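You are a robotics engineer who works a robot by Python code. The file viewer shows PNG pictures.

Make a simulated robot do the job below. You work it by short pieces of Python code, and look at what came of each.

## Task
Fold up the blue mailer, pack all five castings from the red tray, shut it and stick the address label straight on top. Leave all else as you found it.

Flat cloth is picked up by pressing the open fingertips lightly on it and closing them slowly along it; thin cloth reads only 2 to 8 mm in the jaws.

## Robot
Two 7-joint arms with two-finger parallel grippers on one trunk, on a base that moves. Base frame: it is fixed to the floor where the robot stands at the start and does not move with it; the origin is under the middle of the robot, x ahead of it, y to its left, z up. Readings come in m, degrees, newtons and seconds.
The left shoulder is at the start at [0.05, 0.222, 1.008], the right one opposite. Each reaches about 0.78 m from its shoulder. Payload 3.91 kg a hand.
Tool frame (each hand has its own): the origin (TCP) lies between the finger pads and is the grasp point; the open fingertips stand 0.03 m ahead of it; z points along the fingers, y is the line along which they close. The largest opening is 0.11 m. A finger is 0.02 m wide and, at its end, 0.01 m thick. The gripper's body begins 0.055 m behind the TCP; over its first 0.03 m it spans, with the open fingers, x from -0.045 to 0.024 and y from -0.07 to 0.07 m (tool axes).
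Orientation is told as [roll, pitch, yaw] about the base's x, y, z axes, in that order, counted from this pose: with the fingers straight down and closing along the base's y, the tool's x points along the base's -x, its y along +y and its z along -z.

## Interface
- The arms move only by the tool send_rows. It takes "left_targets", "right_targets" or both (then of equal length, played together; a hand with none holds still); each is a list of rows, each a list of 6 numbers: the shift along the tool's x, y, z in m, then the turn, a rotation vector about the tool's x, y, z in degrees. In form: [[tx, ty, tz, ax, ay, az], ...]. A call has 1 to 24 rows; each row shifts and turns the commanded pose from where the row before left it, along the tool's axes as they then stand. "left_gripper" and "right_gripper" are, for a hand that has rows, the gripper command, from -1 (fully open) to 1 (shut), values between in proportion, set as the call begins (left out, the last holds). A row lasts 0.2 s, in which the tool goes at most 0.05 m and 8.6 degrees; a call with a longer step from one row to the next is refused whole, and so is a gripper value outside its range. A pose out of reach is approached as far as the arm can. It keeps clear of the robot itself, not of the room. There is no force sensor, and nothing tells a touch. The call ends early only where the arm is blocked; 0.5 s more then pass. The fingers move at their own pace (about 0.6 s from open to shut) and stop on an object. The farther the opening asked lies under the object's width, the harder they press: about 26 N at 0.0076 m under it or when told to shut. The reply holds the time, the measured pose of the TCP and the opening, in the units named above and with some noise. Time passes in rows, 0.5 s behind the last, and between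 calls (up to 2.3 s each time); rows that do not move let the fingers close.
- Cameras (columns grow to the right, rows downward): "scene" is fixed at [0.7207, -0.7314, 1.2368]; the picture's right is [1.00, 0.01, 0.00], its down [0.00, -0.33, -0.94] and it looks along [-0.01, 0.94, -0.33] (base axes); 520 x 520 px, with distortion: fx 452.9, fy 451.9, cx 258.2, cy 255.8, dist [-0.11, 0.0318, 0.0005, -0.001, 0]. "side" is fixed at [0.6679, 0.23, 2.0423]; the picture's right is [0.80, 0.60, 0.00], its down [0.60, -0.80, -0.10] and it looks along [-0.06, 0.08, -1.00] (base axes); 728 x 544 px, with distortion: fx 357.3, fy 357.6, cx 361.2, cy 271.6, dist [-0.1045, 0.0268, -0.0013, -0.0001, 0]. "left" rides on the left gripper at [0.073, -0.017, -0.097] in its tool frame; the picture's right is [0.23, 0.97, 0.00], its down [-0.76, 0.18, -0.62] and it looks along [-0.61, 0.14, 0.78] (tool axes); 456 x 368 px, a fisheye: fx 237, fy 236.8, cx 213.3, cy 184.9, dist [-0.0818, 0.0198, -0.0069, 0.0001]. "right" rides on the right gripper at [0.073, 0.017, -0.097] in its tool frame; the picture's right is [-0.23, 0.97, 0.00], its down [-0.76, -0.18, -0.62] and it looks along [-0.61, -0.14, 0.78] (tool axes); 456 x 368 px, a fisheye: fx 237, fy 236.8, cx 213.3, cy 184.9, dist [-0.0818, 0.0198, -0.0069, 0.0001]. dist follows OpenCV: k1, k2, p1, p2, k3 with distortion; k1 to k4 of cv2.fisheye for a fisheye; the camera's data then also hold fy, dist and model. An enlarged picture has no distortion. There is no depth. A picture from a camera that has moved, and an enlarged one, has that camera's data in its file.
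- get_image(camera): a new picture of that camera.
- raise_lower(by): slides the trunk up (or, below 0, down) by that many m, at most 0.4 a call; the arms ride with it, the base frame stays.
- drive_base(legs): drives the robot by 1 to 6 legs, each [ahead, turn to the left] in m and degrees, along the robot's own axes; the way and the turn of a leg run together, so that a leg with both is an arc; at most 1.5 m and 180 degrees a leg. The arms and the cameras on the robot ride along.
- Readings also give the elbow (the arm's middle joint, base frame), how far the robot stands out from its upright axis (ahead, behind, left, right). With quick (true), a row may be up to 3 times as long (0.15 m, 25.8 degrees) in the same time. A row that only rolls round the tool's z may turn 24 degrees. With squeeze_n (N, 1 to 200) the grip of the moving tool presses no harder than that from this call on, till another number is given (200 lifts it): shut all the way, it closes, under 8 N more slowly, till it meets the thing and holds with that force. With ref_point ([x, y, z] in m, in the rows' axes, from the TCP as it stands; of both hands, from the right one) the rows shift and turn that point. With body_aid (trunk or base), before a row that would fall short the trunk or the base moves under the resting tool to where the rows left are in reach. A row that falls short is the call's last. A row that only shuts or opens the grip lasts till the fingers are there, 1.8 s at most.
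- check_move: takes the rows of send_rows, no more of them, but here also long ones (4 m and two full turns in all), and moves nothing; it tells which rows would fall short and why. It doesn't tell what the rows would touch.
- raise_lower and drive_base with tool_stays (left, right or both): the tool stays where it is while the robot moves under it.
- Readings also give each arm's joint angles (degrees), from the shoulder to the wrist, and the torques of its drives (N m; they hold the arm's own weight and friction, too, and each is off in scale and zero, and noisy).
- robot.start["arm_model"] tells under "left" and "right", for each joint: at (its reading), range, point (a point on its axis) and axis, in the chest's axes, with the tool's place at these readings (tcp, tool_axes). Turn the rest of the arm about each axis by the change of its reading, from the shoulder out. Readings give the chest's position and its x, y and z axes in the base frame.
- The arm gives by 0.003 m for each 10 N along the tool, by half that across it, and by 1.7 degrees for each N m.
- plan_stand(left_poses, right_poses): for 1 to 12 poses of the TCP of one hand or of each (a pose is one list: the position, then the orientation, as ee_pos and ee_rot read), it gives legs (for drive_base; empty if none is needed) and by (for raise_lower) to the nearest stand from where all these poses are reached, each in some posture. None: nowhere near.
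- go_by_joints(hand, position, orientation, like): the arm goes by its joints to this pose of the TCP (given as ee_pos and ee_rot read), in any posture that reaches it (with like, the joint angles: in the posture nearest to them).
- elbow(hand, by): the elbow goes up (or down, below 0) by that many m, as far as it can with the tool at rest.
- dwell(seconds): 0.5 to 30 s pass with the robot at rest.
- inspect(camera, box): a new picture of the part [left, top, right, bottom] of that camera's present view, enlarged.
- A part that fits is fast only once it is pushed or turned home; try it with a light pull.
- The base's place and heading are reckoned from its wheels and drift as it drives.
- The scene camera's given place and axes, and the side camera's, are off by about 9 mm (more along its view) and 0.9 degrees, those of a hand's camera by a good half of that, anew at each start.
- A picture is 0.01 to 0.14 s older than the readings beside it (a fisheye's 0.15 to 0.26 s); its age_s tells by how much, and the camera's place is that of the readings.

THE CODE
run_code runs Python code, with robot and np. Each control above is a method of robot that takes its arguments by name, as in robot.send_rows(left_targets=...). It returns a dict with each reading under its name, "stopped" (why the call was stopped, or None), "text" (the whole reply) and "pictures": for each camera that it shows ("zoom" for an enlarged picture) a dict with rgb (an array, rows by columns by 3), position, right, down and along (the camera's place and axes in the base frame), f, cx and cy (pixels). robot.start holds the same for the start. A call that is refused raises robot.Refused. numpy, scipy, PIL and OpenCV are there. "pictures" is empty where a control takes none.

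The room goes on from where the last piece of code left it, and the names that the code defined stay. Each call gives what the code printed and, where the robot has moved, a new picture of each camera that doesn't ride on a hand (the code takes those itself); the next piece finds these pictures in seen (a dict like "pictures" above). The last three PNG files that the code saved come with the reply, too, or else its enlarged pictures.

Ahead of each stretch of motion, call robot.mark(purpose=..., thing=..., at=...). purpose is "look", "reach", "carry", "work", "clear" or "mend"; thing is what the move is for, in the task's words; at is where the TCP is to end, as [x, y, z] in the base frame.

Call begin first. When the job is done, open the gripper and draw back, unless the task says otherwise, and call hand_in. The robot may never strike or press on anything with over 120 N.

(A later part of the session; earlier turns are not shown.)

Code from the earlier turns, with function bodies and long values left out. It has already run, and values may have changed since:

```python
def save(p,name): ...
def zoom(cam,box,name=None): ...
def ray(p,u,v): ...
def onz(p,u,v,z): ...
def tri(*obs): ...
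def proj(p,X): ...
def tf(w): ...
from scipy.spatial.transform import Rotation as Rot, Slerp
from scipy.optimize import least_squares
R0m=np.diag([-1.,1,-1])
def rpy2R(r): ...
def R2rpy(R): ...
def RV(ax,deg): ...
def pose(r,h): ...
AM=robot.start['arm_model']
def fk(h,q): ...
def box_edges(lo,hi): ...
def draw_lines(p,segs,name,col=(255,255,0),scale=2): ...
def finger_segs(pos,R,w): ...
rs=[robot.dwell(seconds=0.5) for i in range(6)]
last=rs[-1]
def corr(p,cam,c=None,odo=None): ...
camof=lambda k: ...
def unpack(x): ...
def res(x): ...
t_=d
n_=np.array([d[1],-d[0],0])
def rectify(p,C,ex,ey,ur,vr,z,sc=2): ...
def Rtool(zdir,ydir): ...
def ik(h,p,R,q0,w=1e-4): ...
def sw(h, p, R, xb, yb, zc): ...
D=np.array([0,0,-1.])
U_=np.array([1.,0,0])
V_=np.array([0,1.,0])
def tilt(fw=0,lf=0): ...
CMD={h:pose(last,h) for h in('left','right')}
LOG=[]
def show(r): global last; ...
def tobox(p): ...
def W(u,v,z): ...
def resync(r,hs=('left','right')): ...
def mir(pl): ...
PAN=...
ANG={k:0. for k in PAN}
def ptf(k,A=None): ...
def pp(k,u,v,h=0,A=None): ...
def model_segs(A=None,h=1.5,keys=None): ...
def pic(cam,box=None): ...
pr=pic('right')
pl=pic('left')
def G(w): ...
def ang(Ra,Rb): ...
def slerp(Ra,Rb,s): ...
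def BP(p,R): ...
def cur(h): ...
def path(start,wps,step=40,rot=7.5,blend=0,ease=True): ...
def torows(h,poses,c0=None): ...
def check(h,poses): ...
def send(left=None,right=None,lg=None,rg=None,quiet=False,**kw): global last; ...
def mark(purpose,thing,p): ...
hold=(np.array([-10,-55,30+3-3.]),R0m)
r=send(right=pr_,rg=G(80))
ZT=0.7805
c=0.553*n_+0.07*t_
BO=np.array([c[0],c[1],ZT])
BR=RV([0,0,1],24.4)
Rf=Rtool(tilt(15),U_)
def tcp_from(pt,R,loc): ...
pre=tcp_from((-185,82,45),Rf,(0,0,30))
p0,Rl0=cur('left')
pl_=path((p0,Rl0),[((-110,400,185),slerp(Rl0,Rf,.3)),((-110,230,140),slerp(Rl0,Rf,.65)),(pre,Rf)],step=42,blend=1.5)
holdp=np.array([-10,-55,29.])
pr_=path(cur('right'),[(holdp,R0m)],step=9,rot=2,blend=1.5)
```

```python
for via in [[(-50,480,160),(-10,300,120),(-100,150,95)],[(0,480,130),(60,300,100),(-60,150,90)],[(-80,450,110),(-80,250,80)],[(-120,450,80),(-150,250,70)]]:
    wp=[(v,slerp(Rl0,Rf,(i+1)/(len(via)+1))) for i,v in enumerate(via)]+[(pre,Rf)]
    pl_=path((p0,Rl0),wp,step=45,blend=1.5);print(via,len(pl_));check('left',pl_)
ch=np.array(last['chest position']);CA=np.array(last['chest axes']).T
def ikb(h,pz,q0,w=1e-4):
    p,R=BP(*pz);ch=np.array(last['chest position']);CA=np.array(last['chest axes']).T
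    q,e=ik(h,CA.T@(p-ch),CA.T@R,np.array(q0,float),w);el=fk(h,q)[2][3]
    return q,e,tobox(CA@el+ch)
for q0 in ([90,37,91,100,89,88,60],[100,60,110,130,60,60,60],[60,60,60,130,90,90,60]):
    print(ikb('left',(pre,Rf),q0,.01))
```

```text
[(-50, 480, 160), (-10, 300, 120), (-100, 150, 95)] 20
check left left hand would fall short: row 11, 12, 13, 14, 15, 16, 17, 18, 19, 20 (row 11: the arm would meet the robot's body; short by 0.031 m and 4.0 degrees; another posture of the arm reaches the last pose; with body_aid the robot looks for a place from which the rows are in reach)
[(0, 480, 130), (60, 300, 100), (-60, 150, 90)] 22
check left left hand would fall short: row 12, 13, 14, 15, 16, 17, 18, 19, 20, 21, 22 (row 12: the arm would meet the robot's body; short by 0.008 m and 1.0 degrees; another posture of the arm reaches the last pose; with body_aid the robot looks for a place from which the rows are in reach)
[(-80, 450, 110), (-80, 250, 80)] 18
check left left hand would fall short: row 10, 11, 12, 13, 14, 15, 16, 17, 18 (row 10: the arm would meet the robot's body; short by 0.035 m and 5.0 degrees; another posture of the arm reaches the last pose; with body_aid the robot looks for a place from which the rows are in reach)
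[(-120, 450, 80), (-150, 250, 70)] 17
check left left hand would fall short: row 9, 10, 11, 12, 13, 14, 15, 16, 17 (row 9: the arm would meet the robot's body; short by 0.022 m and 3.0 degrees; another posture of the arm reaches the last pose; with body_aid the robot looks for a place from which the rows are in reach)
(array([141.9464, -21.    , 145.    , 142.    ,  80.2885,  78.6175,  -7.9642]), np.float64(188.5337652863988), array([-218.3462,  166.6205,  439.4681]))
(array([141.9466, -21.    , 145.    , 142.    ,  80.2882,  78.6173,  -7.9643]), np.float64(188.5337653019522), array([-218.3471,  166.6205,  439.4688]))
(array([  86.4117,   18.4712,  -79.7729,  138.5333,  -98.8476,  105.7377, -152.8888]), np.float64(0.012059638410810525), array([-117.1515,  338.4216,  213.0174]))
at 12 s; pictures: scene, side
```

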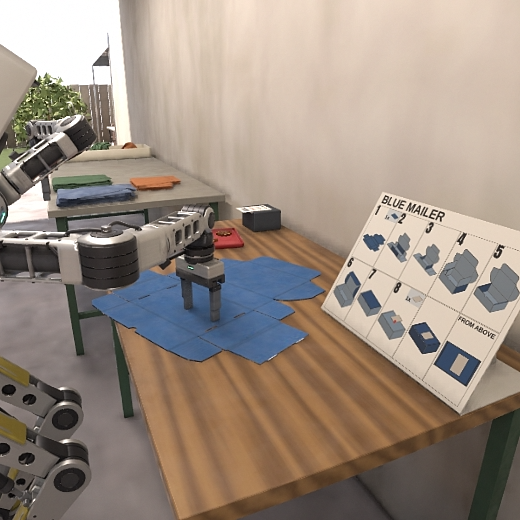

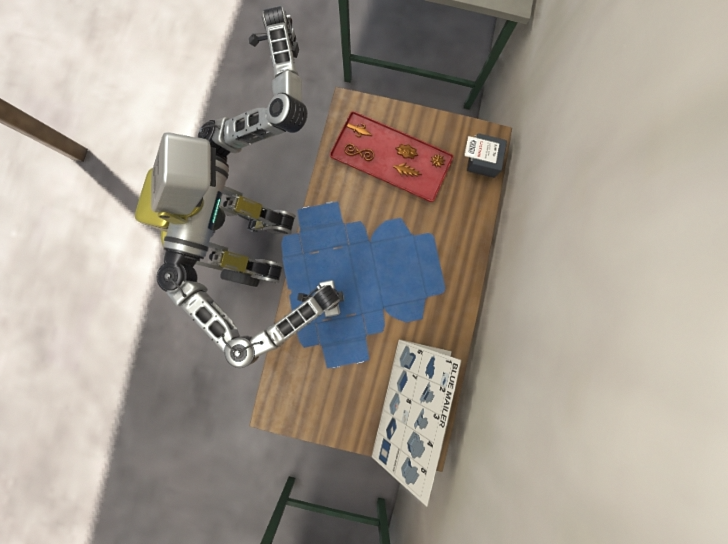

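```python
mark('carry','blue mailer',holdp)
r=send(right=pr_)
RF=Rtool(D,-V_)   # camera forward
def seq_ik(h,poses,q0,dx=0,label=None):
    q=np.array(q0,float);out=[]
    for i,pz in enumerate(poses):
        q,e,el=ikb(h,(np.array(pz[0])-[dx,0,0],pz[1]),q,.02);out.append(q)
        print(label[i] if label else i,np.round(q),round(e,1),np.round(el+[dx,0,0]))
    return out
for nm,Rv in(('back',R0m),('fwd',RF)):
    print(nm)
    Rt=RV(V_,-15)@Rv
    q=seq_ik('left',[((-185,82,70),Rt),((-168,82,10),Rt),((-70,82,85),Rt),((-100,180,65),Rv),((-30,110,65),Rv)],[86,25,-80,130,-95,100,-70 if nm=='back' else 110])[-1]
    R45=RV(U_,-45)@Rv;R90=RV(U_,-90)@Rv
    seq_ik('left',[((120,150,100),Rv),((235,140,30),Rv),((225,165,45),R45),((200,170,90),RV(V_,-30)@RV(U_,-70)@Rv),((80,170,130),RV(V_,-75)@R90),((60,200,120),RV(V_,-40)@R45),((0,234,30),Rv),((0,120,50),Rv)],q,dx=95)
```

```text
l err mm [ 0.1 -0.3  0.1] deg [-0.   0.1 -0.1] box [-261.9  581.7  195.2] w 0.11 q [120.8, 6.0, 78.1, 106.2, 58.4, 88.7, 64.9] tq [7.25, -2.7, -7.17, -4.77, 0.0, -0.11, 0.04] elb [-155.  314.  379.]
r err mm [ 2.6 -0.2  3.1] deg [0.  0.  0.1] box [ -7.4 -55.2  32.1] w 0.0802 q [90.0, 30.2, -90.9, 97.7, -90.1, 89.1, -112.6] tq [8.94, -1.55, 3.67, 1.09, 0.71, -0.46, 0.05] elb [-136. -315.  226.]
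clock: 15.6 | right joints allow a turn about the tool's z of: [280.0, -60.0] | robot x, y, heading: [0.0483, 0.1403, 24.7] | chest position: [0.0451, 0.1401, 1.0076] | stopped: None
back
0 [ 88.  20. -82. 138. -99. 103. -64.] 0.0 [-118.  344.  222.]
1 [  82.   22.  -92.  135. -112.   97.  -68.] 0.0 [-124.  355.  189.]
2 [  90.   24.  -82.  117. -101.   98.  -89.] 0.0 [-126.  368.  231.]
3 [  86.   44.  -79.  122.  -88.   98. -102.] 0.0 [-178.  455.  214.]
4 [  87.   27.  -81.  100.  -91.   98. -106.] 0.0 [-130.  378.  217.]
0 [  91.   28.  -80.   88.  -89.  101. -120.] 0.0 [-38. 385. 235.]
1 [  87.    9.  -85.   44.  -95.   91. -145.] 0.0 [-13. 288. 215.]
2 [  72.   28.  -61.   55.  -72.   80. -160.] 0.0 [-49. 387. 154.]
3 [  43.   23.  -14.   82.  -90.   80. -170.] 26.8 [-109.  376.   38.]
4 [  49.   67.  -58.  129.  -96.   13. -170.] 104.1 [-203.  529.  149.]
5 [  59.   74.  -56.  128.  -86.   41. -149.] 0.0 [-221.  544.  186.]
6 [  76.   54.  -75.  124.  -95.   97. -112.] 0.0 [-125.  492.  185.]
7 [ 80.  31. -77. 117. -94. 101. -96.] 0.0 [-48. 399. 186.]
fwd
0 [ 88.  20. -82. 138. -99. 103. 116.] 0.0 [-118.  344.  222.]
1 [  82.   22.  -92.  135. -112.   97.  112.] 0.0 [-124.  355.  189.]
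2 [  90.   25.  -82.  117. -101.   98.   91.] 0.0 [-126.  368.  231.]
3 [ 86.  44. -79. 122. -88.  98.  78.] 0.0 [-178.  455.  214.]
4 [ 87.  27. -81. 100. -91.  98.  74.] 0.0 [-130.  378.  217.]
0 [ 91.  28. -80.  88. -89. 101.  60.] 0.0 [-38. 385. 235.]
1 [ 87.   9. -85.  44. -95.  91.  35.] 0.0 [-13. 288. 215.]
2 [ 72.  28. -61.  55. -72.  80.  20.] 0.0 [-49. 387. 154.]
3 [ 53.  37. -41.  74. -61.  66.  -8.] 0.0 [-104.  431.   93.]
4 [ 29.  39. -18.  98. -52.  71. -51.] 0.0 [-178.  443.   30.]
5 [ 25.  50. -11. 128. -99.  70.  29.] 0.0 [-209.  487.   60.]
6 [  54.   47.  -50.  124. -104.  113.   65.] 0.0 [-129.  469.  112.]
7 [  68.   27.  -63.  117. -102.  113.   83.] 0.0 [-54. 382. 131.]
at 16 s; pictures: scene, side
```

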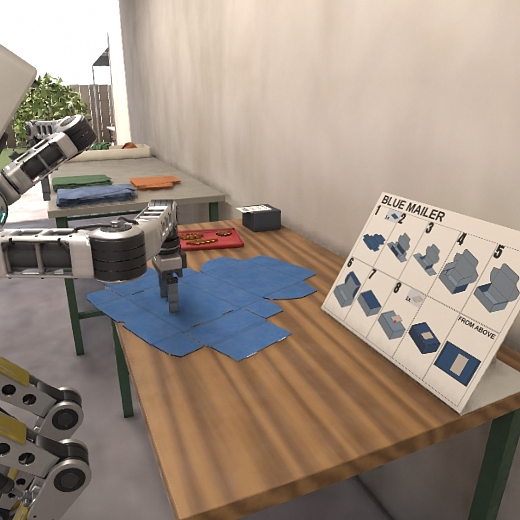

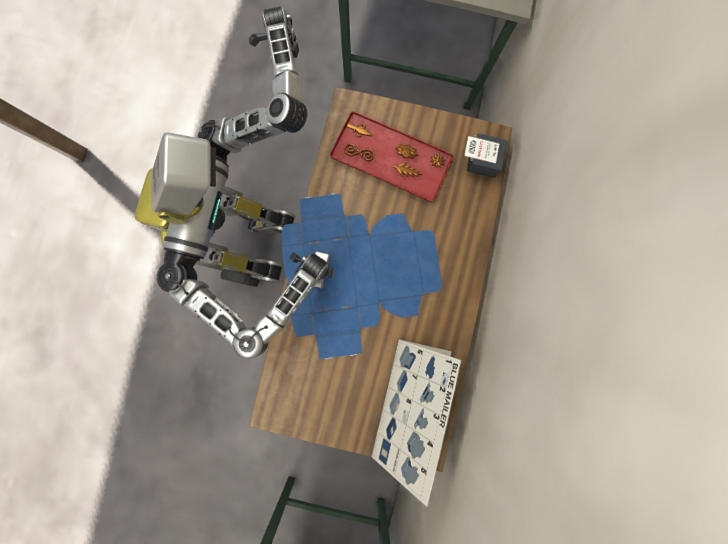

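```python
from scipy.ndimage import map_coordinates, gaussian_filter
OUT=[]
def outline():
    L=[(-158,15),(-158,124),(-153.5,179),(-141,202),(-87,201.5),None,(-78.5,213),(-75.5,288),(-58,288),None,(-28,288),(28,288),None,(58,288),(75.5,288),(78.5,213),None,(87,201.5),(142,202),(153.3,178),None,(194,166),(212,177),(230,185.5),(287.5,185.5),(311,118),None,(319,112),(370,112),None,(389.5,90),(389.5,0)]
    pts=[]
    for sg in(1,-1):
        for a,b in zip(L[:-1],L[1:]):
            if a is None or b is None: continue
            a=np.array(a)*[1,sg];b=np.array(b)*[1,sg];l=np.linalg.norm(b-a);d=(b-a)/l;nrm=np.array([-d[1],d[0]])*sg
            for s in np.arange(4,l-3,6): pts.append(np.r_[a+d*s,nrm])
    return np.array(pts)
OL=outline()
def fit_flat(p,rng=(25,8,3,3),sel=None,z=3):
    global BO,BR
    im=np.asarray(p['rgb']).astype(float);bl=gaussian_filter(np.clip((im[...,2]-im[...,0])/(im.sum(2)+30),-.12,.2),.7)
    O=OL if sel is None else OL[sel(OL)]
    for R_ in rng:
        ds=np.linspace(-R_,R_,61);X=O[:,None,:2]+ds[None,:,None]*O[:,None,2:]
        Xw=BO+(np.concatenate([X,np.full(X.shape[:2]+(1,),z)],2)@BR.T)/1000
        q=proj(p,Xw.reshape(-1,3));v=map_coordinates(bl,[q[:,1],q[:,0]],order=1,cval=np.nan).reshape(len(O),-1)
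        ok=(v[:,:4].mean(1)>.08)&(v[:,-4:].mean(1)<-.04)&~np.isnan(v).any(1)
        v=v[ok];mid=(v[:,:4].mean(1)+v[:,-4:].mean(1))/2;d=-R_+2*R_*(np.clip((v-mid[:,None])/.05+.5,0,1).mean(1));o=O[ok]
        A=np.c_[o[:,2:],o[:,0]*o[:,3]-o[:,1]*o[:,2],np.ones(len(o))]
        s=least_squares(lambda x:np.r_[A@x-d,x[3]*3],np.zeros(4),loss='soft_l1',f_scale=.5).x
        BO=BO+BR@[s[0],s[1],0]/1000;BR=BR@RV([0,0,1],np.degrees(s[2]))
    print('fit n',ok.sum(),'res',np.round(np.median(abs(A@s-d)),2),'grow',round(s[3],2),'table',tf(BO),'yaw',np.degrees(np.arctan2(BR[1,0],BR[0,0])))
ps=pic('side',[260,180,460,370])
a=onz(ps,*((np.array([300,197.])-[260,180])*0),0) if False else None
pS=corr(seen['side'],'side')
A_=onz(pS,300,198,.7835);B_=onz(pS,340,194,.7835);C_=onz(pS,321,359,.7835);D_=onz(pS,361,353,.7835)
c=(A_+B_+C_+D_)/4;e=(A_+B_-C_-D_);BO=np.array([c[0],c[1],ZT]);BR=RV([0,0,1],np.degrees(np.arctan2(e[1],e[0]))-90)
fit_flat(ps,(10,5,3,3));draw_lines(ps,model_segs(),'a.png',scale=1)
pr=pic('right');draw_lines(pr,model_segs(),'b.png')
print(cur('right'))
zoom('scene',[130,240,230,340],'c.png');
```

```text
fit n 204 res 0.16 grow -0.22 table [0.5713 0.0148 0.7805] yaw 45.186257686537125
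(array([-26.3303,  10.1896,  29.    ]), array([[-0.9349,  0.3549,  0.    ],
       [ 0.3549,  0.9349,  0.    ],
       [ 0.    ,  0.    , -1.    ]]))
at 16 s; pictures: a.png, b.png, c.png
```

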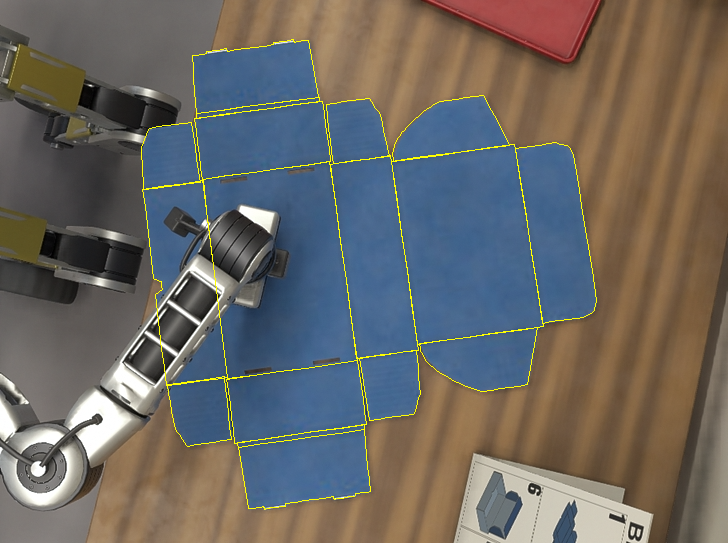

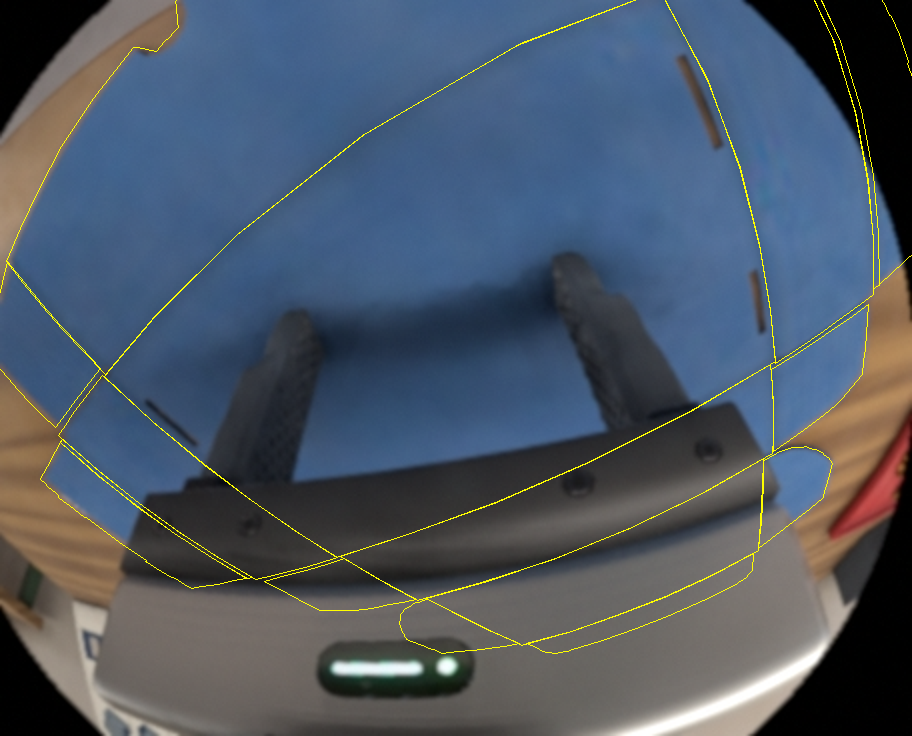

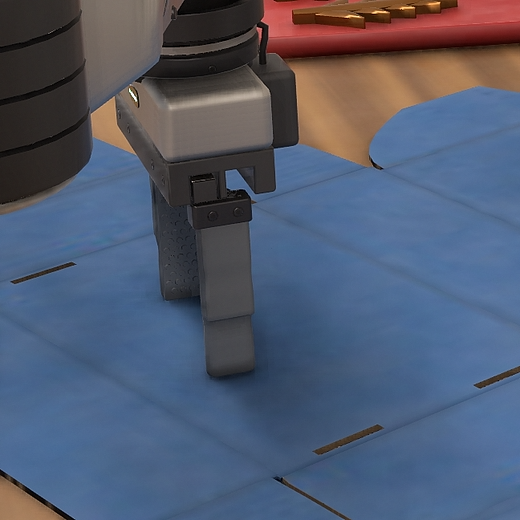

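```python
def axes_pts(h,q):
    m=AM[h];R=np.eye(3);t=np.zeros(3);A=[];Pn=[]
    for i in range(7):
        a=np.array(m['axis'][i]);p=np.array(m['point'][i]);Pn.append(R@p+t);A.append(R@a)
        Ri=RV(a,q[i]-m['at'][i]); t=R@(p-Ri@p)+t; R=R@Ri
    return np.array(A),np.array(Pn),R@np.array(m['tcp'])+t,R@np.array(m['tool_axes']).T
def greg(h,q):
    A,Pn,tc,R=axes_pts(h,q);g=np.array([0,0,9.81])
    def col(x,n): return np.array([A[i]@np.cross(x-Pn[i],g) if i<n else 0 for i in range(7)])
    def dirc(d): return np.array([A[i]@np.cross(d,g) for i in range(7)])
    return np.stack([col(Pn[3],3),col(Pn[5],4),dirc(R[:,2]),dirc(R[:,0])],1)
FREE=[(h,robot.start[h+'_joint angles'],np.mean([x[h+'_joint torques'] for x in rs],0)) for h in('left','right')]
def fitg():
    global GM
    A=np.concatenate([greg(h,q) for h,q,t in FREE]);b=np.concatenate([t for h,q,t in FREE]);w=np.tile([1,1,1,1,4,4,4],len(FREE))
    GM=np.linalg.lstsq(A*w[:,None],b*w,rcond=None)[0];return np.round(A@GM-b,2)
print(fitg(),GM)
def force(r,h,loc=(0,0,30)):
    q=r[h+'_joint angles'];A,Pn,tc,R=axes_pts(h,q);x=tc+R@np.array(loc)/1000
    J=np.array([np.cross(A[i],x-Pn[i]) for i in range(7)]);d=greg(h,q)@GM-np.array(r[h+'_joint torques']);w=np.array([1,1,1,1,4,4,4])
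    F=np.linalg.lstsq(J*w[:,None],d*w,rcond=None)[0];CA=np.array(r['chest axes']).T
    return np.round(BR.T@CA@F,1),np.round(d-J@F,2)
for r in LOG: print(force(r,'right'),force(r,'left'))
```

```text
[-0.05 -1.23  1.18  1.39 -0.07  0.08 -0.04 -0.03  0.68  1.06 -0.13  0.    0.02  0.03] [1.6316 2.2506 7.0226 0.0054]
(array([-4.1, -0.7, 10.7]), array([-0.13,  0.52,  0.2 , -0.14,  0.05, -0.04, -0.05])) (array([-0.2, -1.3, -0.9]), array([ 0.34, -1.09,  0.44,  0.74, -0.03, -0.11, -0.02]))
(array([ 0.7, -3.5, 10.3]), array([-0.49,  0.13,  0.63, -0.2 ,  0.  ,  0.02, -0.05])) (array([-0. , -1. , -2.2]), array([ 0.15, -1.51,  0.47,  0.97, -0.04, -0.14, -0.04]))
at 16 s; pictures: none, as the robot has not moved
```

```python
GM[2]=0.12
def fitg():
    global GM
    A=np.concatenate([greg(h,q) for h,q,t in FREE]);b=np.concatenate([t for h,q,t in FREE]);w=np.tile([1,1,1,1,4,4,4],len(FREE))
    GM=np.linalg.lstsq(np.r_[A*w[:,None],[[0,0,3,0]]],np.r_[b*w,.36],rcond=None)[0];return np.round(A@GM-b,2)
fitg()
holdp=np.array([-10,-56,26.])
p0,Rr0=cur('right')
pr_=path((p0,Rr0),[(p0+[0,0,13],Rr0,10),(holdp+[0,0,16],R0m,25),(holdp,R0m,6)],blend=.6)
check('right',pr_)
mark('reach','blue mailer',holdp)
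r=send(right=pr_,rg=G(104));print(force(r,'right'))
al=22;Rw=RV(V_,-al)@RF;dn=Rw[:,2]
def Tpose(T,R,loc=(10,0,30)): return (tcp_from(T,R,loc),R)
vF=100
def Ef(w,r=76.7,off=1.5):
    w=np.radians(w);return np.array([-81.3-r*np.cos(w)-off*np.sin(w),vF,1.5+r*np.sin(w)-off*np.cos(w)])
preL=Tpose(Ef(0)-dn*75+[-4,0,0],Rw)
qL=seq_ik('left',[preL,Tpose(Ef(0)+dn*26+[-3,0,0],Rw),Tpose(Ef(110,60),Rw)],[88,20,-82,125,-99,103,116])
print(robot.plan_stand(left_poses=[[float(x) for x in np.r_[BP(*z)[0],R2rpy(BP(*z)[1])]] for z in [preL,Tpose(Ef(0)+dn*26+[-3,0,0],Rw),Tpose(Ef(110,60),Rw)]])['text'])
```

```text
check right every row is in reach
l err mm [-0.4  0.1  0.2] deg [-0.  -0.1 -0.1] box [-36.3 695.3 195.3] w 0.11 q [120.8, 6.0, 78.1, 106.2, 58.4, 88.7, 64.9] tq [6.72, -2.68, -6.83, -4.35, 0.06, -0.23, 0.02] elb [-31. 406. 379.]
r err mm [-1.3 -0.   7.6] deg [ 0.  -0.2  0.1] box [-11.3 -56.   33.6] w 0.1038 q [89.5, 35.6, -90.4, 91.3, -90.4, 89.3, -145.1] tq [7.07, -0.75, 2.49, -0.71, -0.27, -0.7, -0.1] elb [-258. -202.  226.]
clock: 17.4 | right joints allow a turn about the tool's z of: [310.0, -20.0] | robot x, y, heading: [0.0482, 0.1402, 24.7] | chest position: [0.0444, 0.14, 1.0079] | stopped: None
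(array([-3.6, -0.7, 17. ]), array([-0.12,  0.13,  0.16,  0.37, -0.02, -0.  ,  0.1 ]))
0 [ 94. -13. -84. 115. -96. 112. 146.] 0.0 [-47. 267. 252.]
1 [  87.   -7.  -99.  114. -109.  101.  142.] 0.0 [-30. 291. 210.]
2 [  96.    5.  -89.  109. -102.  102.  123.] 0.0 [ -4. 347. 257.]
legs: []
by: 0.0
at 17 s; pictures: scene, side
```

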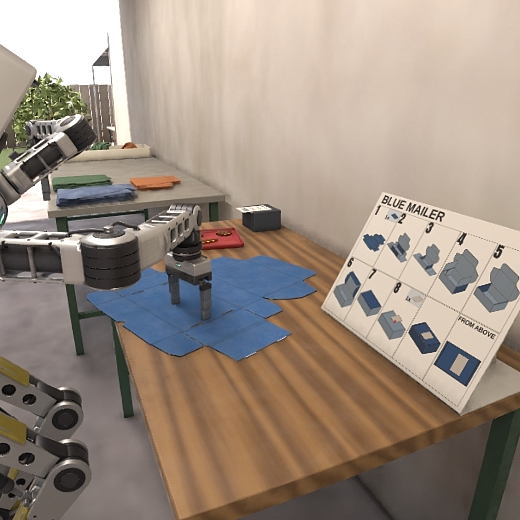

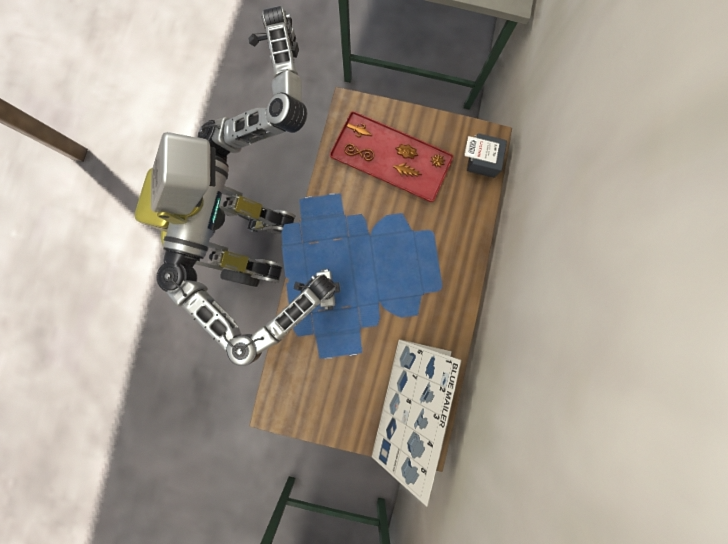

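```python
tg=(np.array([-150,170,128.]),RV(V_,-12)@RF)
q=seq_ik('left',[tg],[100,10,-90,120,-85,95,120])[0]
def gbj(h,pz,like):
    p,R=BP(*pz)
    r=robot.go_by_joints(hand=h,position=[float(x) for x in p],orientation=[float(x) for x in R2rpy(R)],like=[float(x) for x in like])
    CMD[h]=(p,R);show(r);return r
mark('reach','front wall of the blue mailer',Tpose(Ef(0)+dn*26+[-3,0,0],Rw)[0])
r=gbj('left',tg,q);FREE.append(('left',r['left_joint angles'],r['left_joint torques']))
pl=pic('left');draw_lines(pl,model_segs(),'a.png')
```

```text
0 [107.  13. -84. 125. -80.  97. 133.] 0.0 [ -4. 391. 314.]
l err mm [-0.3  0.2 -1.1] deg [-0.1  0.1 -0.1] box [-150.3  170.2  126.9] w 0.11 q [105.8, 12.6, -83.6, 125.5, -80.3, 97.1, 133.7] tq [9.03, 2.46, 7.06, -2.9, -0.12, 0.05, 0.04] elb [ -3. 391. 315.]
r err mm [-1.2  0.1  7.6] deg [ 0.  -0.2  0.1] box [-11.2 -55.9  33.6] w 0.1037 q [90.3, 35.6, -91.9, 91.3, -89.8, 88.2, -145.1] tq [8.24, -0.09, 2.72, -0.45, -0.15, -0.72, -0.08] elb [-258. -204.  232.]
clock: 23.3 | robot x, y, heading: [0.0482, 0.1403, 24.7] | chest position: [0.0443, 0.14, 1.0098] | stopped: None
at 23 s; pictures: scene, side, a.png
```

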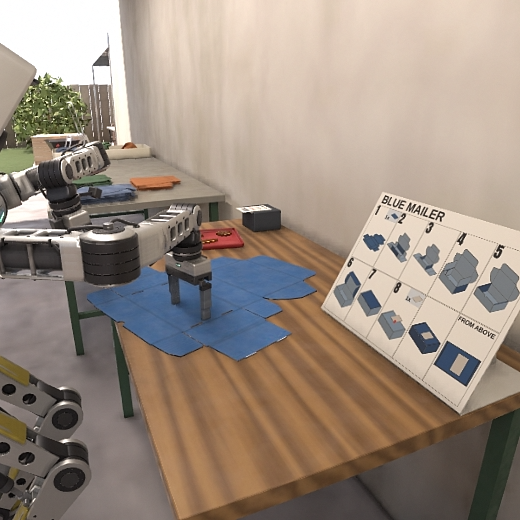

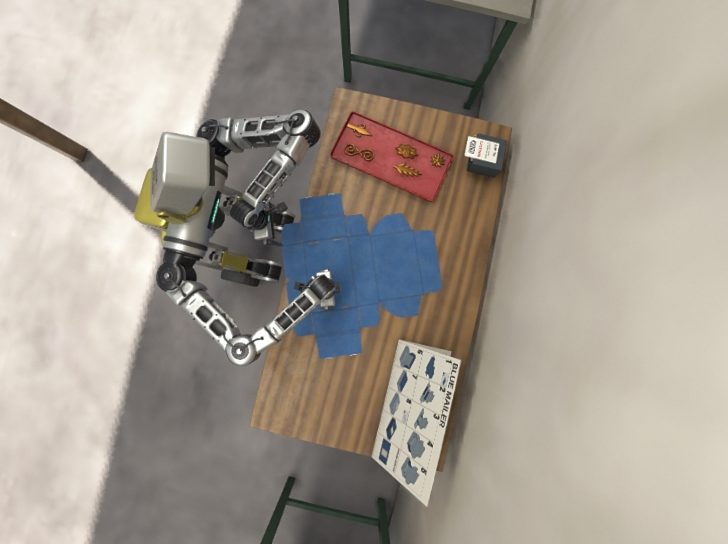

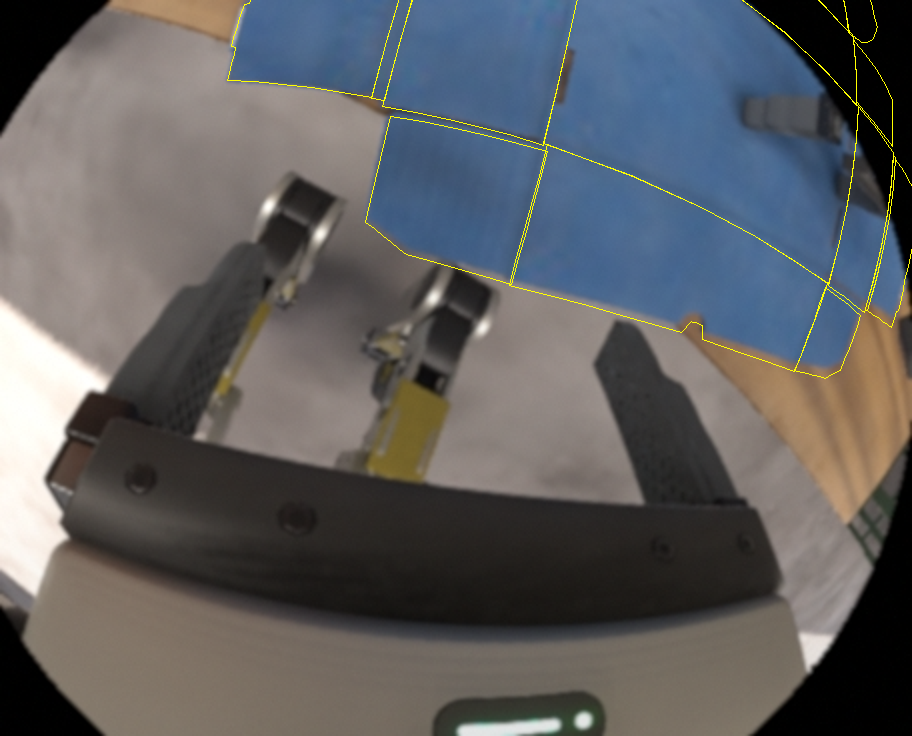

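```python
fitg()
app=path(cur('left'),[Tpose(Ef(0)-dn*35+[-9,0,0],Rw),(*Tpose(Ef(0)+dn*26+[-4,0,0],Rw),20)],step=30,blend=.8)
lift=[Tpose(Ef(0)+dn*20+[-1,0,0],Rw)]+[Tpose(Ef(w)+dn*17,Rw) for w in (3,9,16,24,32,40,45)]
check('left',app+lift)
r=send(left=app,lg=1);FREE.append(('left',r['left_joint angles'],r['left_joint torques']));fitg()
if not r['stopped']:
    mark('work','front wall of the blue mailer',Tpose(Ef(110,60),Rw)[0])
    r=send(left=lift);print(force(r,'left'),force(r,'right'))
ANG['front']=45
ps=pic('scene',[70,200,290,380]);draw_lines(ps,model_segs(),'a.png')
pl=pic('left');draw_lines(pl,model_segs(),'b.png')
```

```text
check left every row is in reach
l err mm [0.2 0.2 0.8] deg [ 0.2 -0.1  0.2] box [-172.5  100.2    0.8] w 0.0 q [98.8, -10.0, -105.3, 113.7, -101.6, 89.1, 145.3] tq [8.26, 2.82, 7.13, -1.15, -0.2, 0.21, 0.01] elb [-39. 277. 269.]
r err mm [-1.2  0.1  7.6] deg [ 0.  -0.2  0.1] box [-11.2 -55.9  33.6] w 0.1037 q [90.3, 35.6, -91.9, 91.3, -89.8, 88.2, -145.1] tq [8.13, -0.77, 2.78, -0.39, -0.29, -0.66, -0.06] elb [-258. -204.  232.]
clock: 25.5 | left joints allow a turn about the tool's z of: [310.0, -30.0] | robot x, y, heading: [0.0482, 0.1403, 24.7] | chest position: [0.0443, 0.14, 1.0098] | stopped: None
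l err mm [-0.   0.   0.9] deg [0.1 0.1 0.1] box [-150.8  100.    63.9] w 0.0 q [104.5, -4.5, -97.0, 114.0, -94.5, 93.3, 138.3] tq [9.17, 3.3, 7.61, -2.09, -0.14, 0.37, 0.0] elb [-26. 306. 301.]
r err mm [1.6 0.3 6.8] deg [-0.  -0.4 -0.1] box [ -8.4 -55.7  32.8] w 0.1038 q [90.3, 35.4, -91.9, 91.1, -90.0, 87.9, -144.9] tq [7.76, -0.2, 2.03, 0.27, 0.23, 0.23, -0.21] elb [-259. -203.  229.]
clock: 27.5 | left joints allow a turn about the tool's z of: [310.0, -30.0] | robot x, y, heading: [0.0483, 0.1403, 24.7] | chest position: [0.0445, 0.1402, 1.0098] | stopped: None
(array([-0.3, -0.5, -2. ]), array([ 0.09, -1.04, -0.31,  0.69, -0.1 ,  0.08,  0.  ])) (array([ 1.2, -0.2, 15.4]), array([-0.55,  0.2 ,  0.77, -0.05, -0.01,  0.01,  0.21]))
at 28 s; pictures: scene, side, a.png, b.png
```

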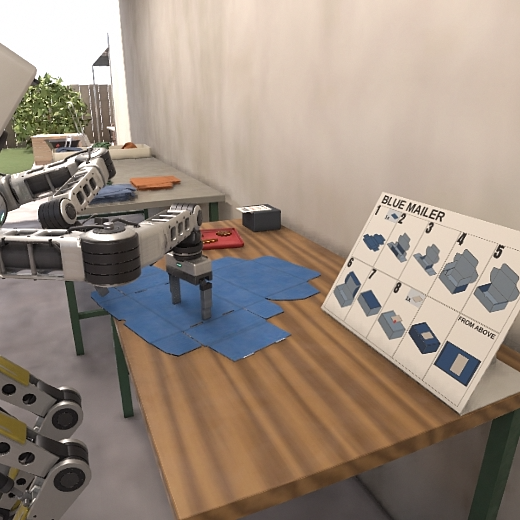

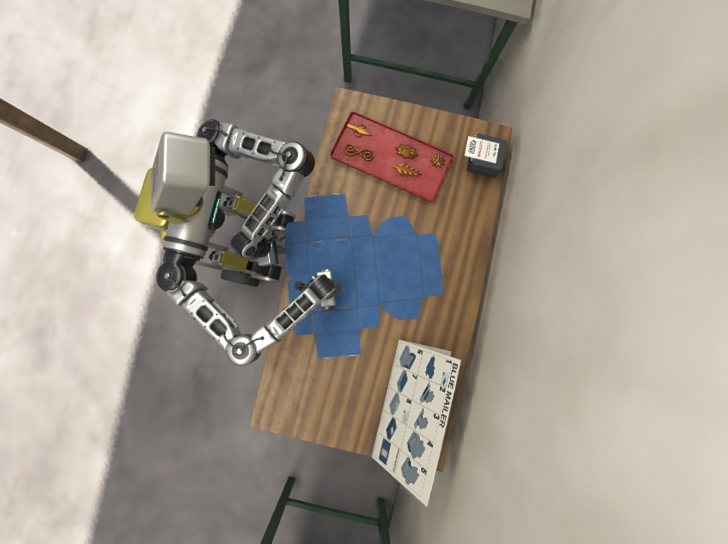

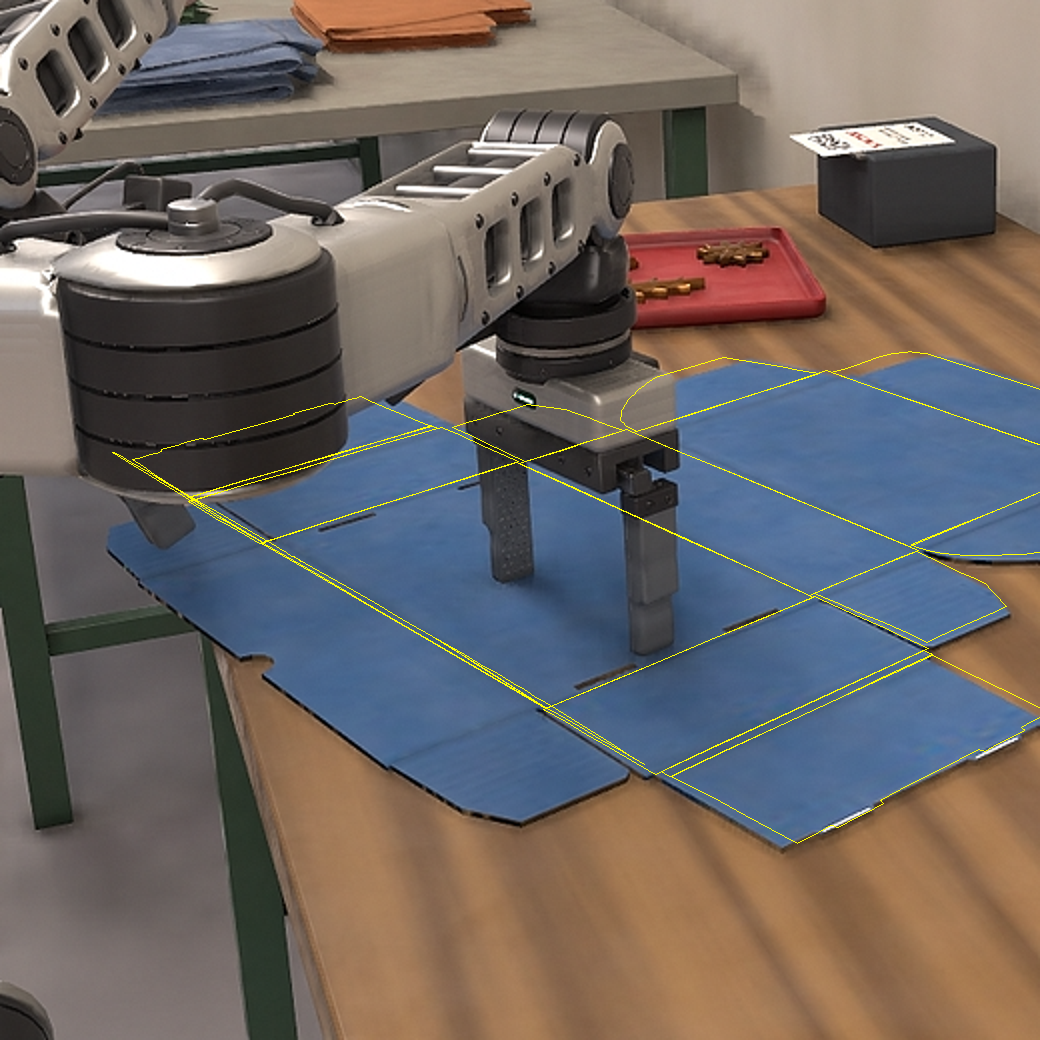

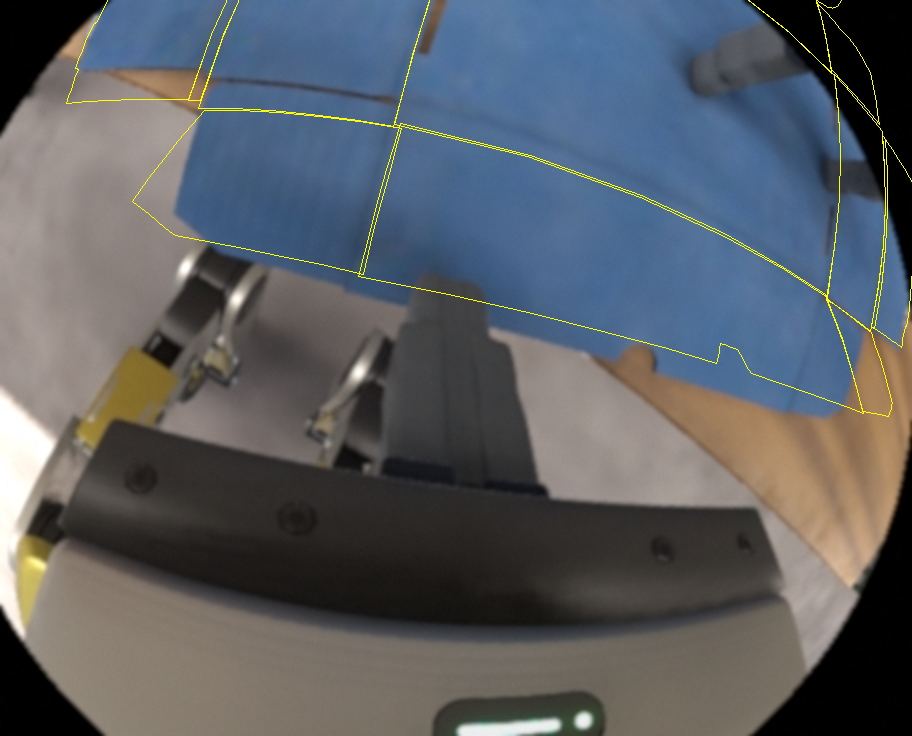

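```python
ANG['front']=0
old=(BO.copy(),BR.copy())
ps=pic('side',[260,180,460,370]);fit_flat(ps,(22,10,5,3,3));draw_lines(ps,model_segs(),'a.png',scale=1)
print(cur('right')[0],cur('left')[0])
pl=pic('left');draw_lines(pl,model_segs(),'b.png')
p=pic('scene',[80,275,200,365]);draw_lines(p,model_segs(),'c.png')
print(old[1].T@(BO-old[0])*1000)
```

```text
fit n 217 res 0.15 grow -0.13 table [0.5765 0.0174 0.7805] yaw 42.94034049312562
[-13.5135 -57.0764  26.    ] [-160.2562   93.2884   62.9818]
[5.7398 0.503  0.    ]
at 28 s; pictures: a.png, b.png, c.png
```

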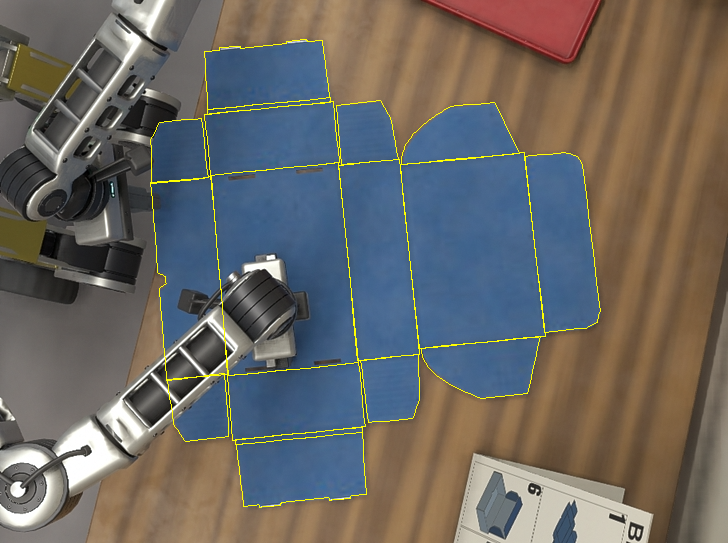

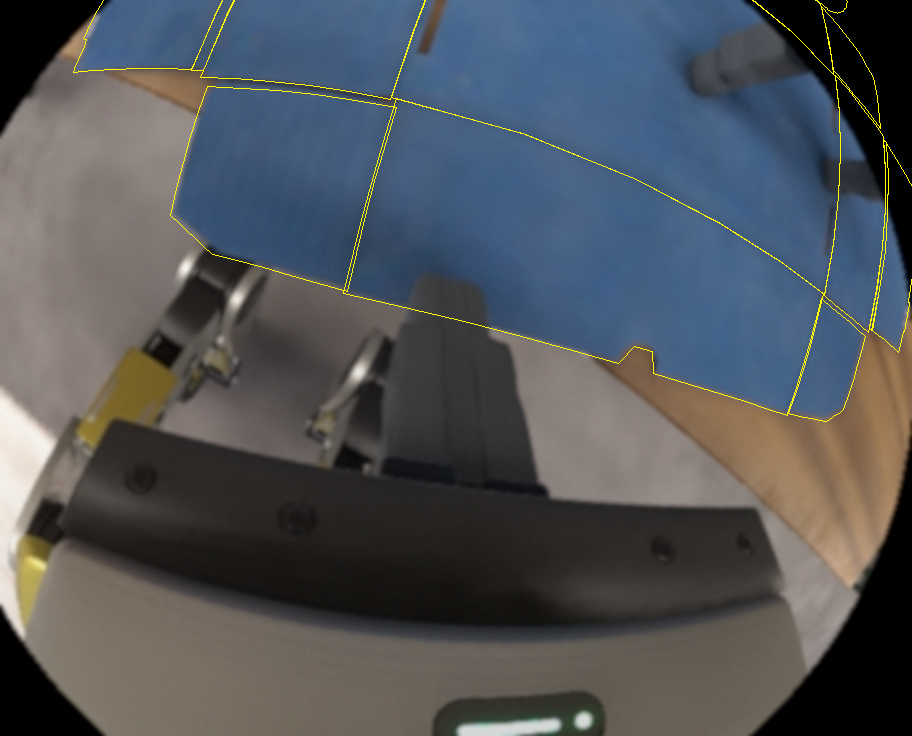

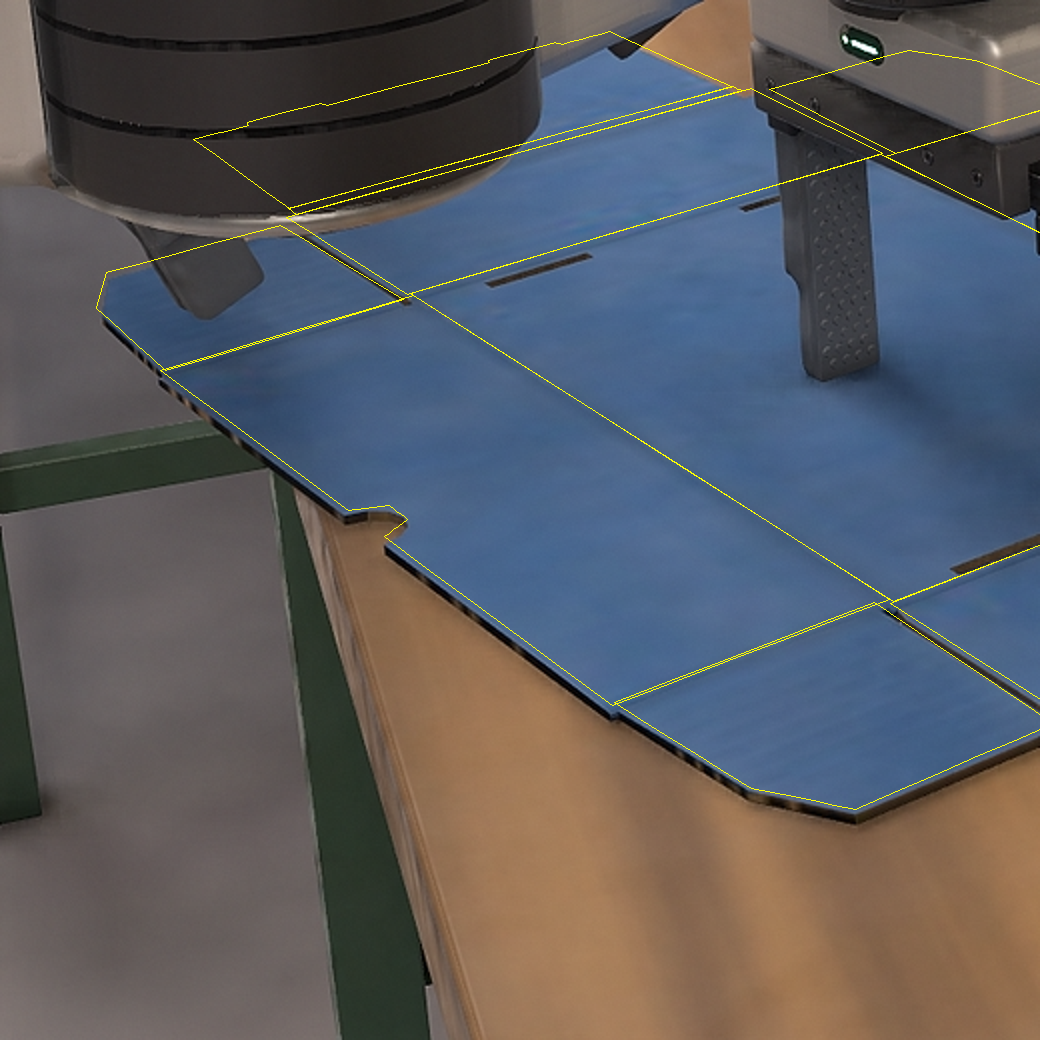

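```python
RRt=Rtool(D,-U_)   # camera to the right (-v); +y finger is toward the robot
vF=105
def Rfw(al): return RV(V_,-al)@RRt
w1=60
def padpose(w,s,al,gap=0):
    R=Rfw(al);return (tcp_from(Ef(w)+R[:,2]*s+[-gap,0,0],R,(0,w1/2,30)),R)
def pinchF(w,r=62): return (Ef(w,r,0),Rfw(90-w))
p0,R0_=cur('left')
app=path((p0,R0_),[(padpose(0,-32,30,8)[0],slerp(R0_,Rfw(30),.92)),(*padpose(0,21,30,4),20)],step=30,rot=8,blend=.8)
lift=[padpose(0,17,30,0)]+[padpose(w,s,30) for w,s in ((3,16),(8,16),(14,17),(21,19),(29,22),(37,26),(45,30))]
print(len(app));check('left',app+lift+[pinchF(w) for w in (72,90,110,125)])
seq_ik('left',[app[-1],lift[-1],pinchF(72),pinchF(110),pinchF(125)],[99,-10,-105,114,-100,89,55]);
```

```text
15
check left every row is in reach
0 [ 104.   -6. -107.  117. -104.   91.   52.] 0.0 [-50. 298. 297.]
1 [ 109.    0. -102.  116. -100.   92.   43.] 0.0 [-44. 328. 322.]
2 [ 104.    6. -100.  112.  -95.   87.   34.] 0.0 [-28. 355. 300.]
3 [ 89.  14. -88.  87. -71.  92.   2.] 0.0 [-11. 393. 227.]
4 [ 84.  12. -85.  73. -62.  98.  -8.] 0.0 [-14. 383. 200.]
at 28 s; pictures: scene, side
```

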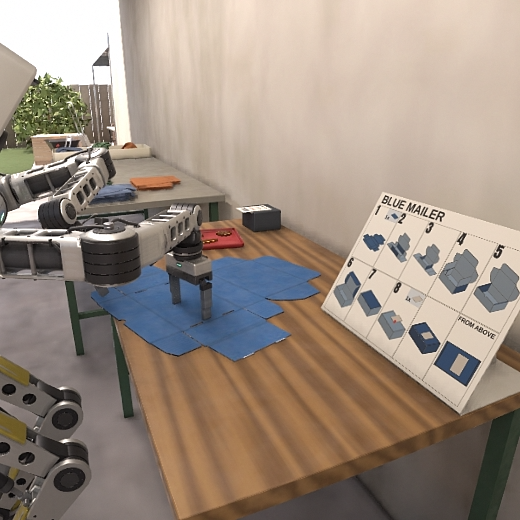

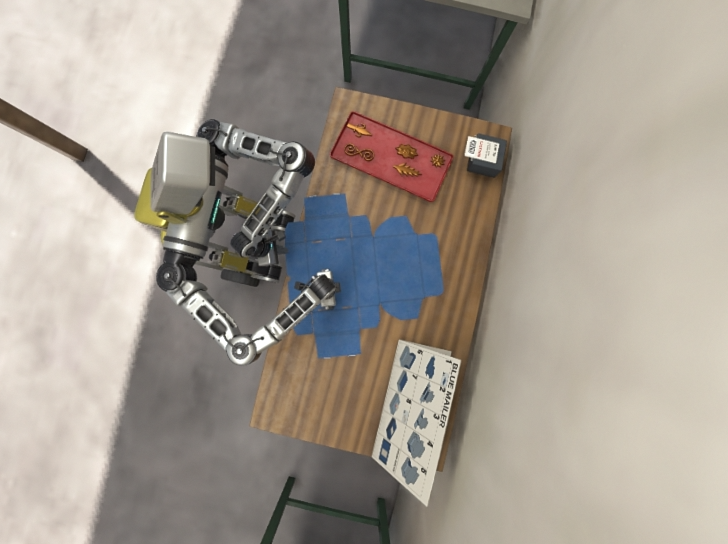

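```python
vF=108
app=path((p0,R0_),[(padpose(0,-32,30,8)[0],slerp(R0_,Rfw(30),.92)),(*padpose(0,21,30,4),20)],step=30,rot=8,blend=.8)
lift=[padpose(0,17,30,0)]+[padpose(w,s,30) for w,s in ((3,16),(8,16),(14,17),(21,19),(29,22),(37,26),(45,30))]
pr0,Rr0=cur('right')
mark('mend','front wall of the blue mailer',app[-1][0])
r=send(left=app,right=path((pr0,Rr0),[(pr0+[0,0,-5.5],Rr0)],step=1),lg=G(w1));FREE.append(('left',r['left_joint angles'],r['left_joint torques']));fitg()
print(force(r,'right'))
if not r['stopped']:
    mark('work','front wall of the blue mailer',pinchF(110)[0])
    r=send(left=lift);print(force(r,'left'),force(r,'right'))
ANG['front']=45
ps=pic('scene',[70,200,290,380]);draw_lines(ps,model_segs(),'a.png')
pl=pic('left');draw_lines(pl,model_segs(),'b.png')
```

```text
l err mm [ 0.3 -0.8 -0.4] deg [-0.1 -0.3  0.1] box [-140.2  107.2   22.4] w 0.0604 q [106.0, -6.1, -108.1, 117.7, -103.8, 89.0, 53.0] tq [8.23, 3.47, 6.46, -2.13, -0.32, 0.27, 0.01] elb [-52. 297. 306.]
r err mm [ 1.6  0.4 12.2] deg [ 0.  -0.4 -0.1] box [-11.9 -56.7  32.7] w 0.1038 q [90.2, 35.3, -91.9, 90.8, -90.0, 88.0, -145.0] tq [4.05, -0.79, 0.04, 0.02, 0.01, -0.64, -0.18] elb [-257. -214.  229.]
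clock: 31.5 | left joints allow a turn about the tool's z of: [220.0, -130.0] | right joints allow a turn about the tool's z of: [310.0, -20.0] | robot x, y, heading: [0.0482, 0.1403, 24.7] | chest position: [0.0438, 0.1399, 1.0098] | stopped: None
(array([-2.6, -1.6, 25.5]), array([-0.46, -0.1 ,  0.65, -0.04, -0.03,  0.03,  0.18]))
l err mm [-2.9  0.1  0.8] deg [ 0.   0.3 -0.2] box [-113.5  108.1   70.5] w 0.0614 q [110.2, 0.2, -102.9, 116.6, -99.0, 89.9, 43.7] tq [10.55, 5.65, 5.79, -5.27, -1.11, 1.48, 0.04] elb [-43. 329. 327.]
r err mm [ 3.4  0.4 11.6] deg [ 0.  -0.7 -0.4] box [-10.1 -56.7  32.1] w 0.1037 q [90.2, 35.3, -91.8, 90.7, -90.2, 87.7, -144.7] tq [3.91, -0.49, -0.81, 0.83, 0.29, 0.38, -0.38] elb [-253. -217.  230.]
clock: 33.6 | left joints allow a turn about the tool's z of: [210.0, -130.0] | robot x, y, heading: [0.0483, 0.1403, 24.7] | chest position: [0.0438, 0.1399, 1.0098] | stopped: None
(array([-8.1, -1.1, -0.8]), array([ 0.18, -0.67, -0.55,  1.74, -0.17,  0.04, -0.02])) (array([ 1.7, -0.2, 24.2]), array([-0.63,  0.49,  0.89, -0.47,  0.05, -0.01,  0.38]))
at 34 s; pictures: scene, side, a.png, b.png
```

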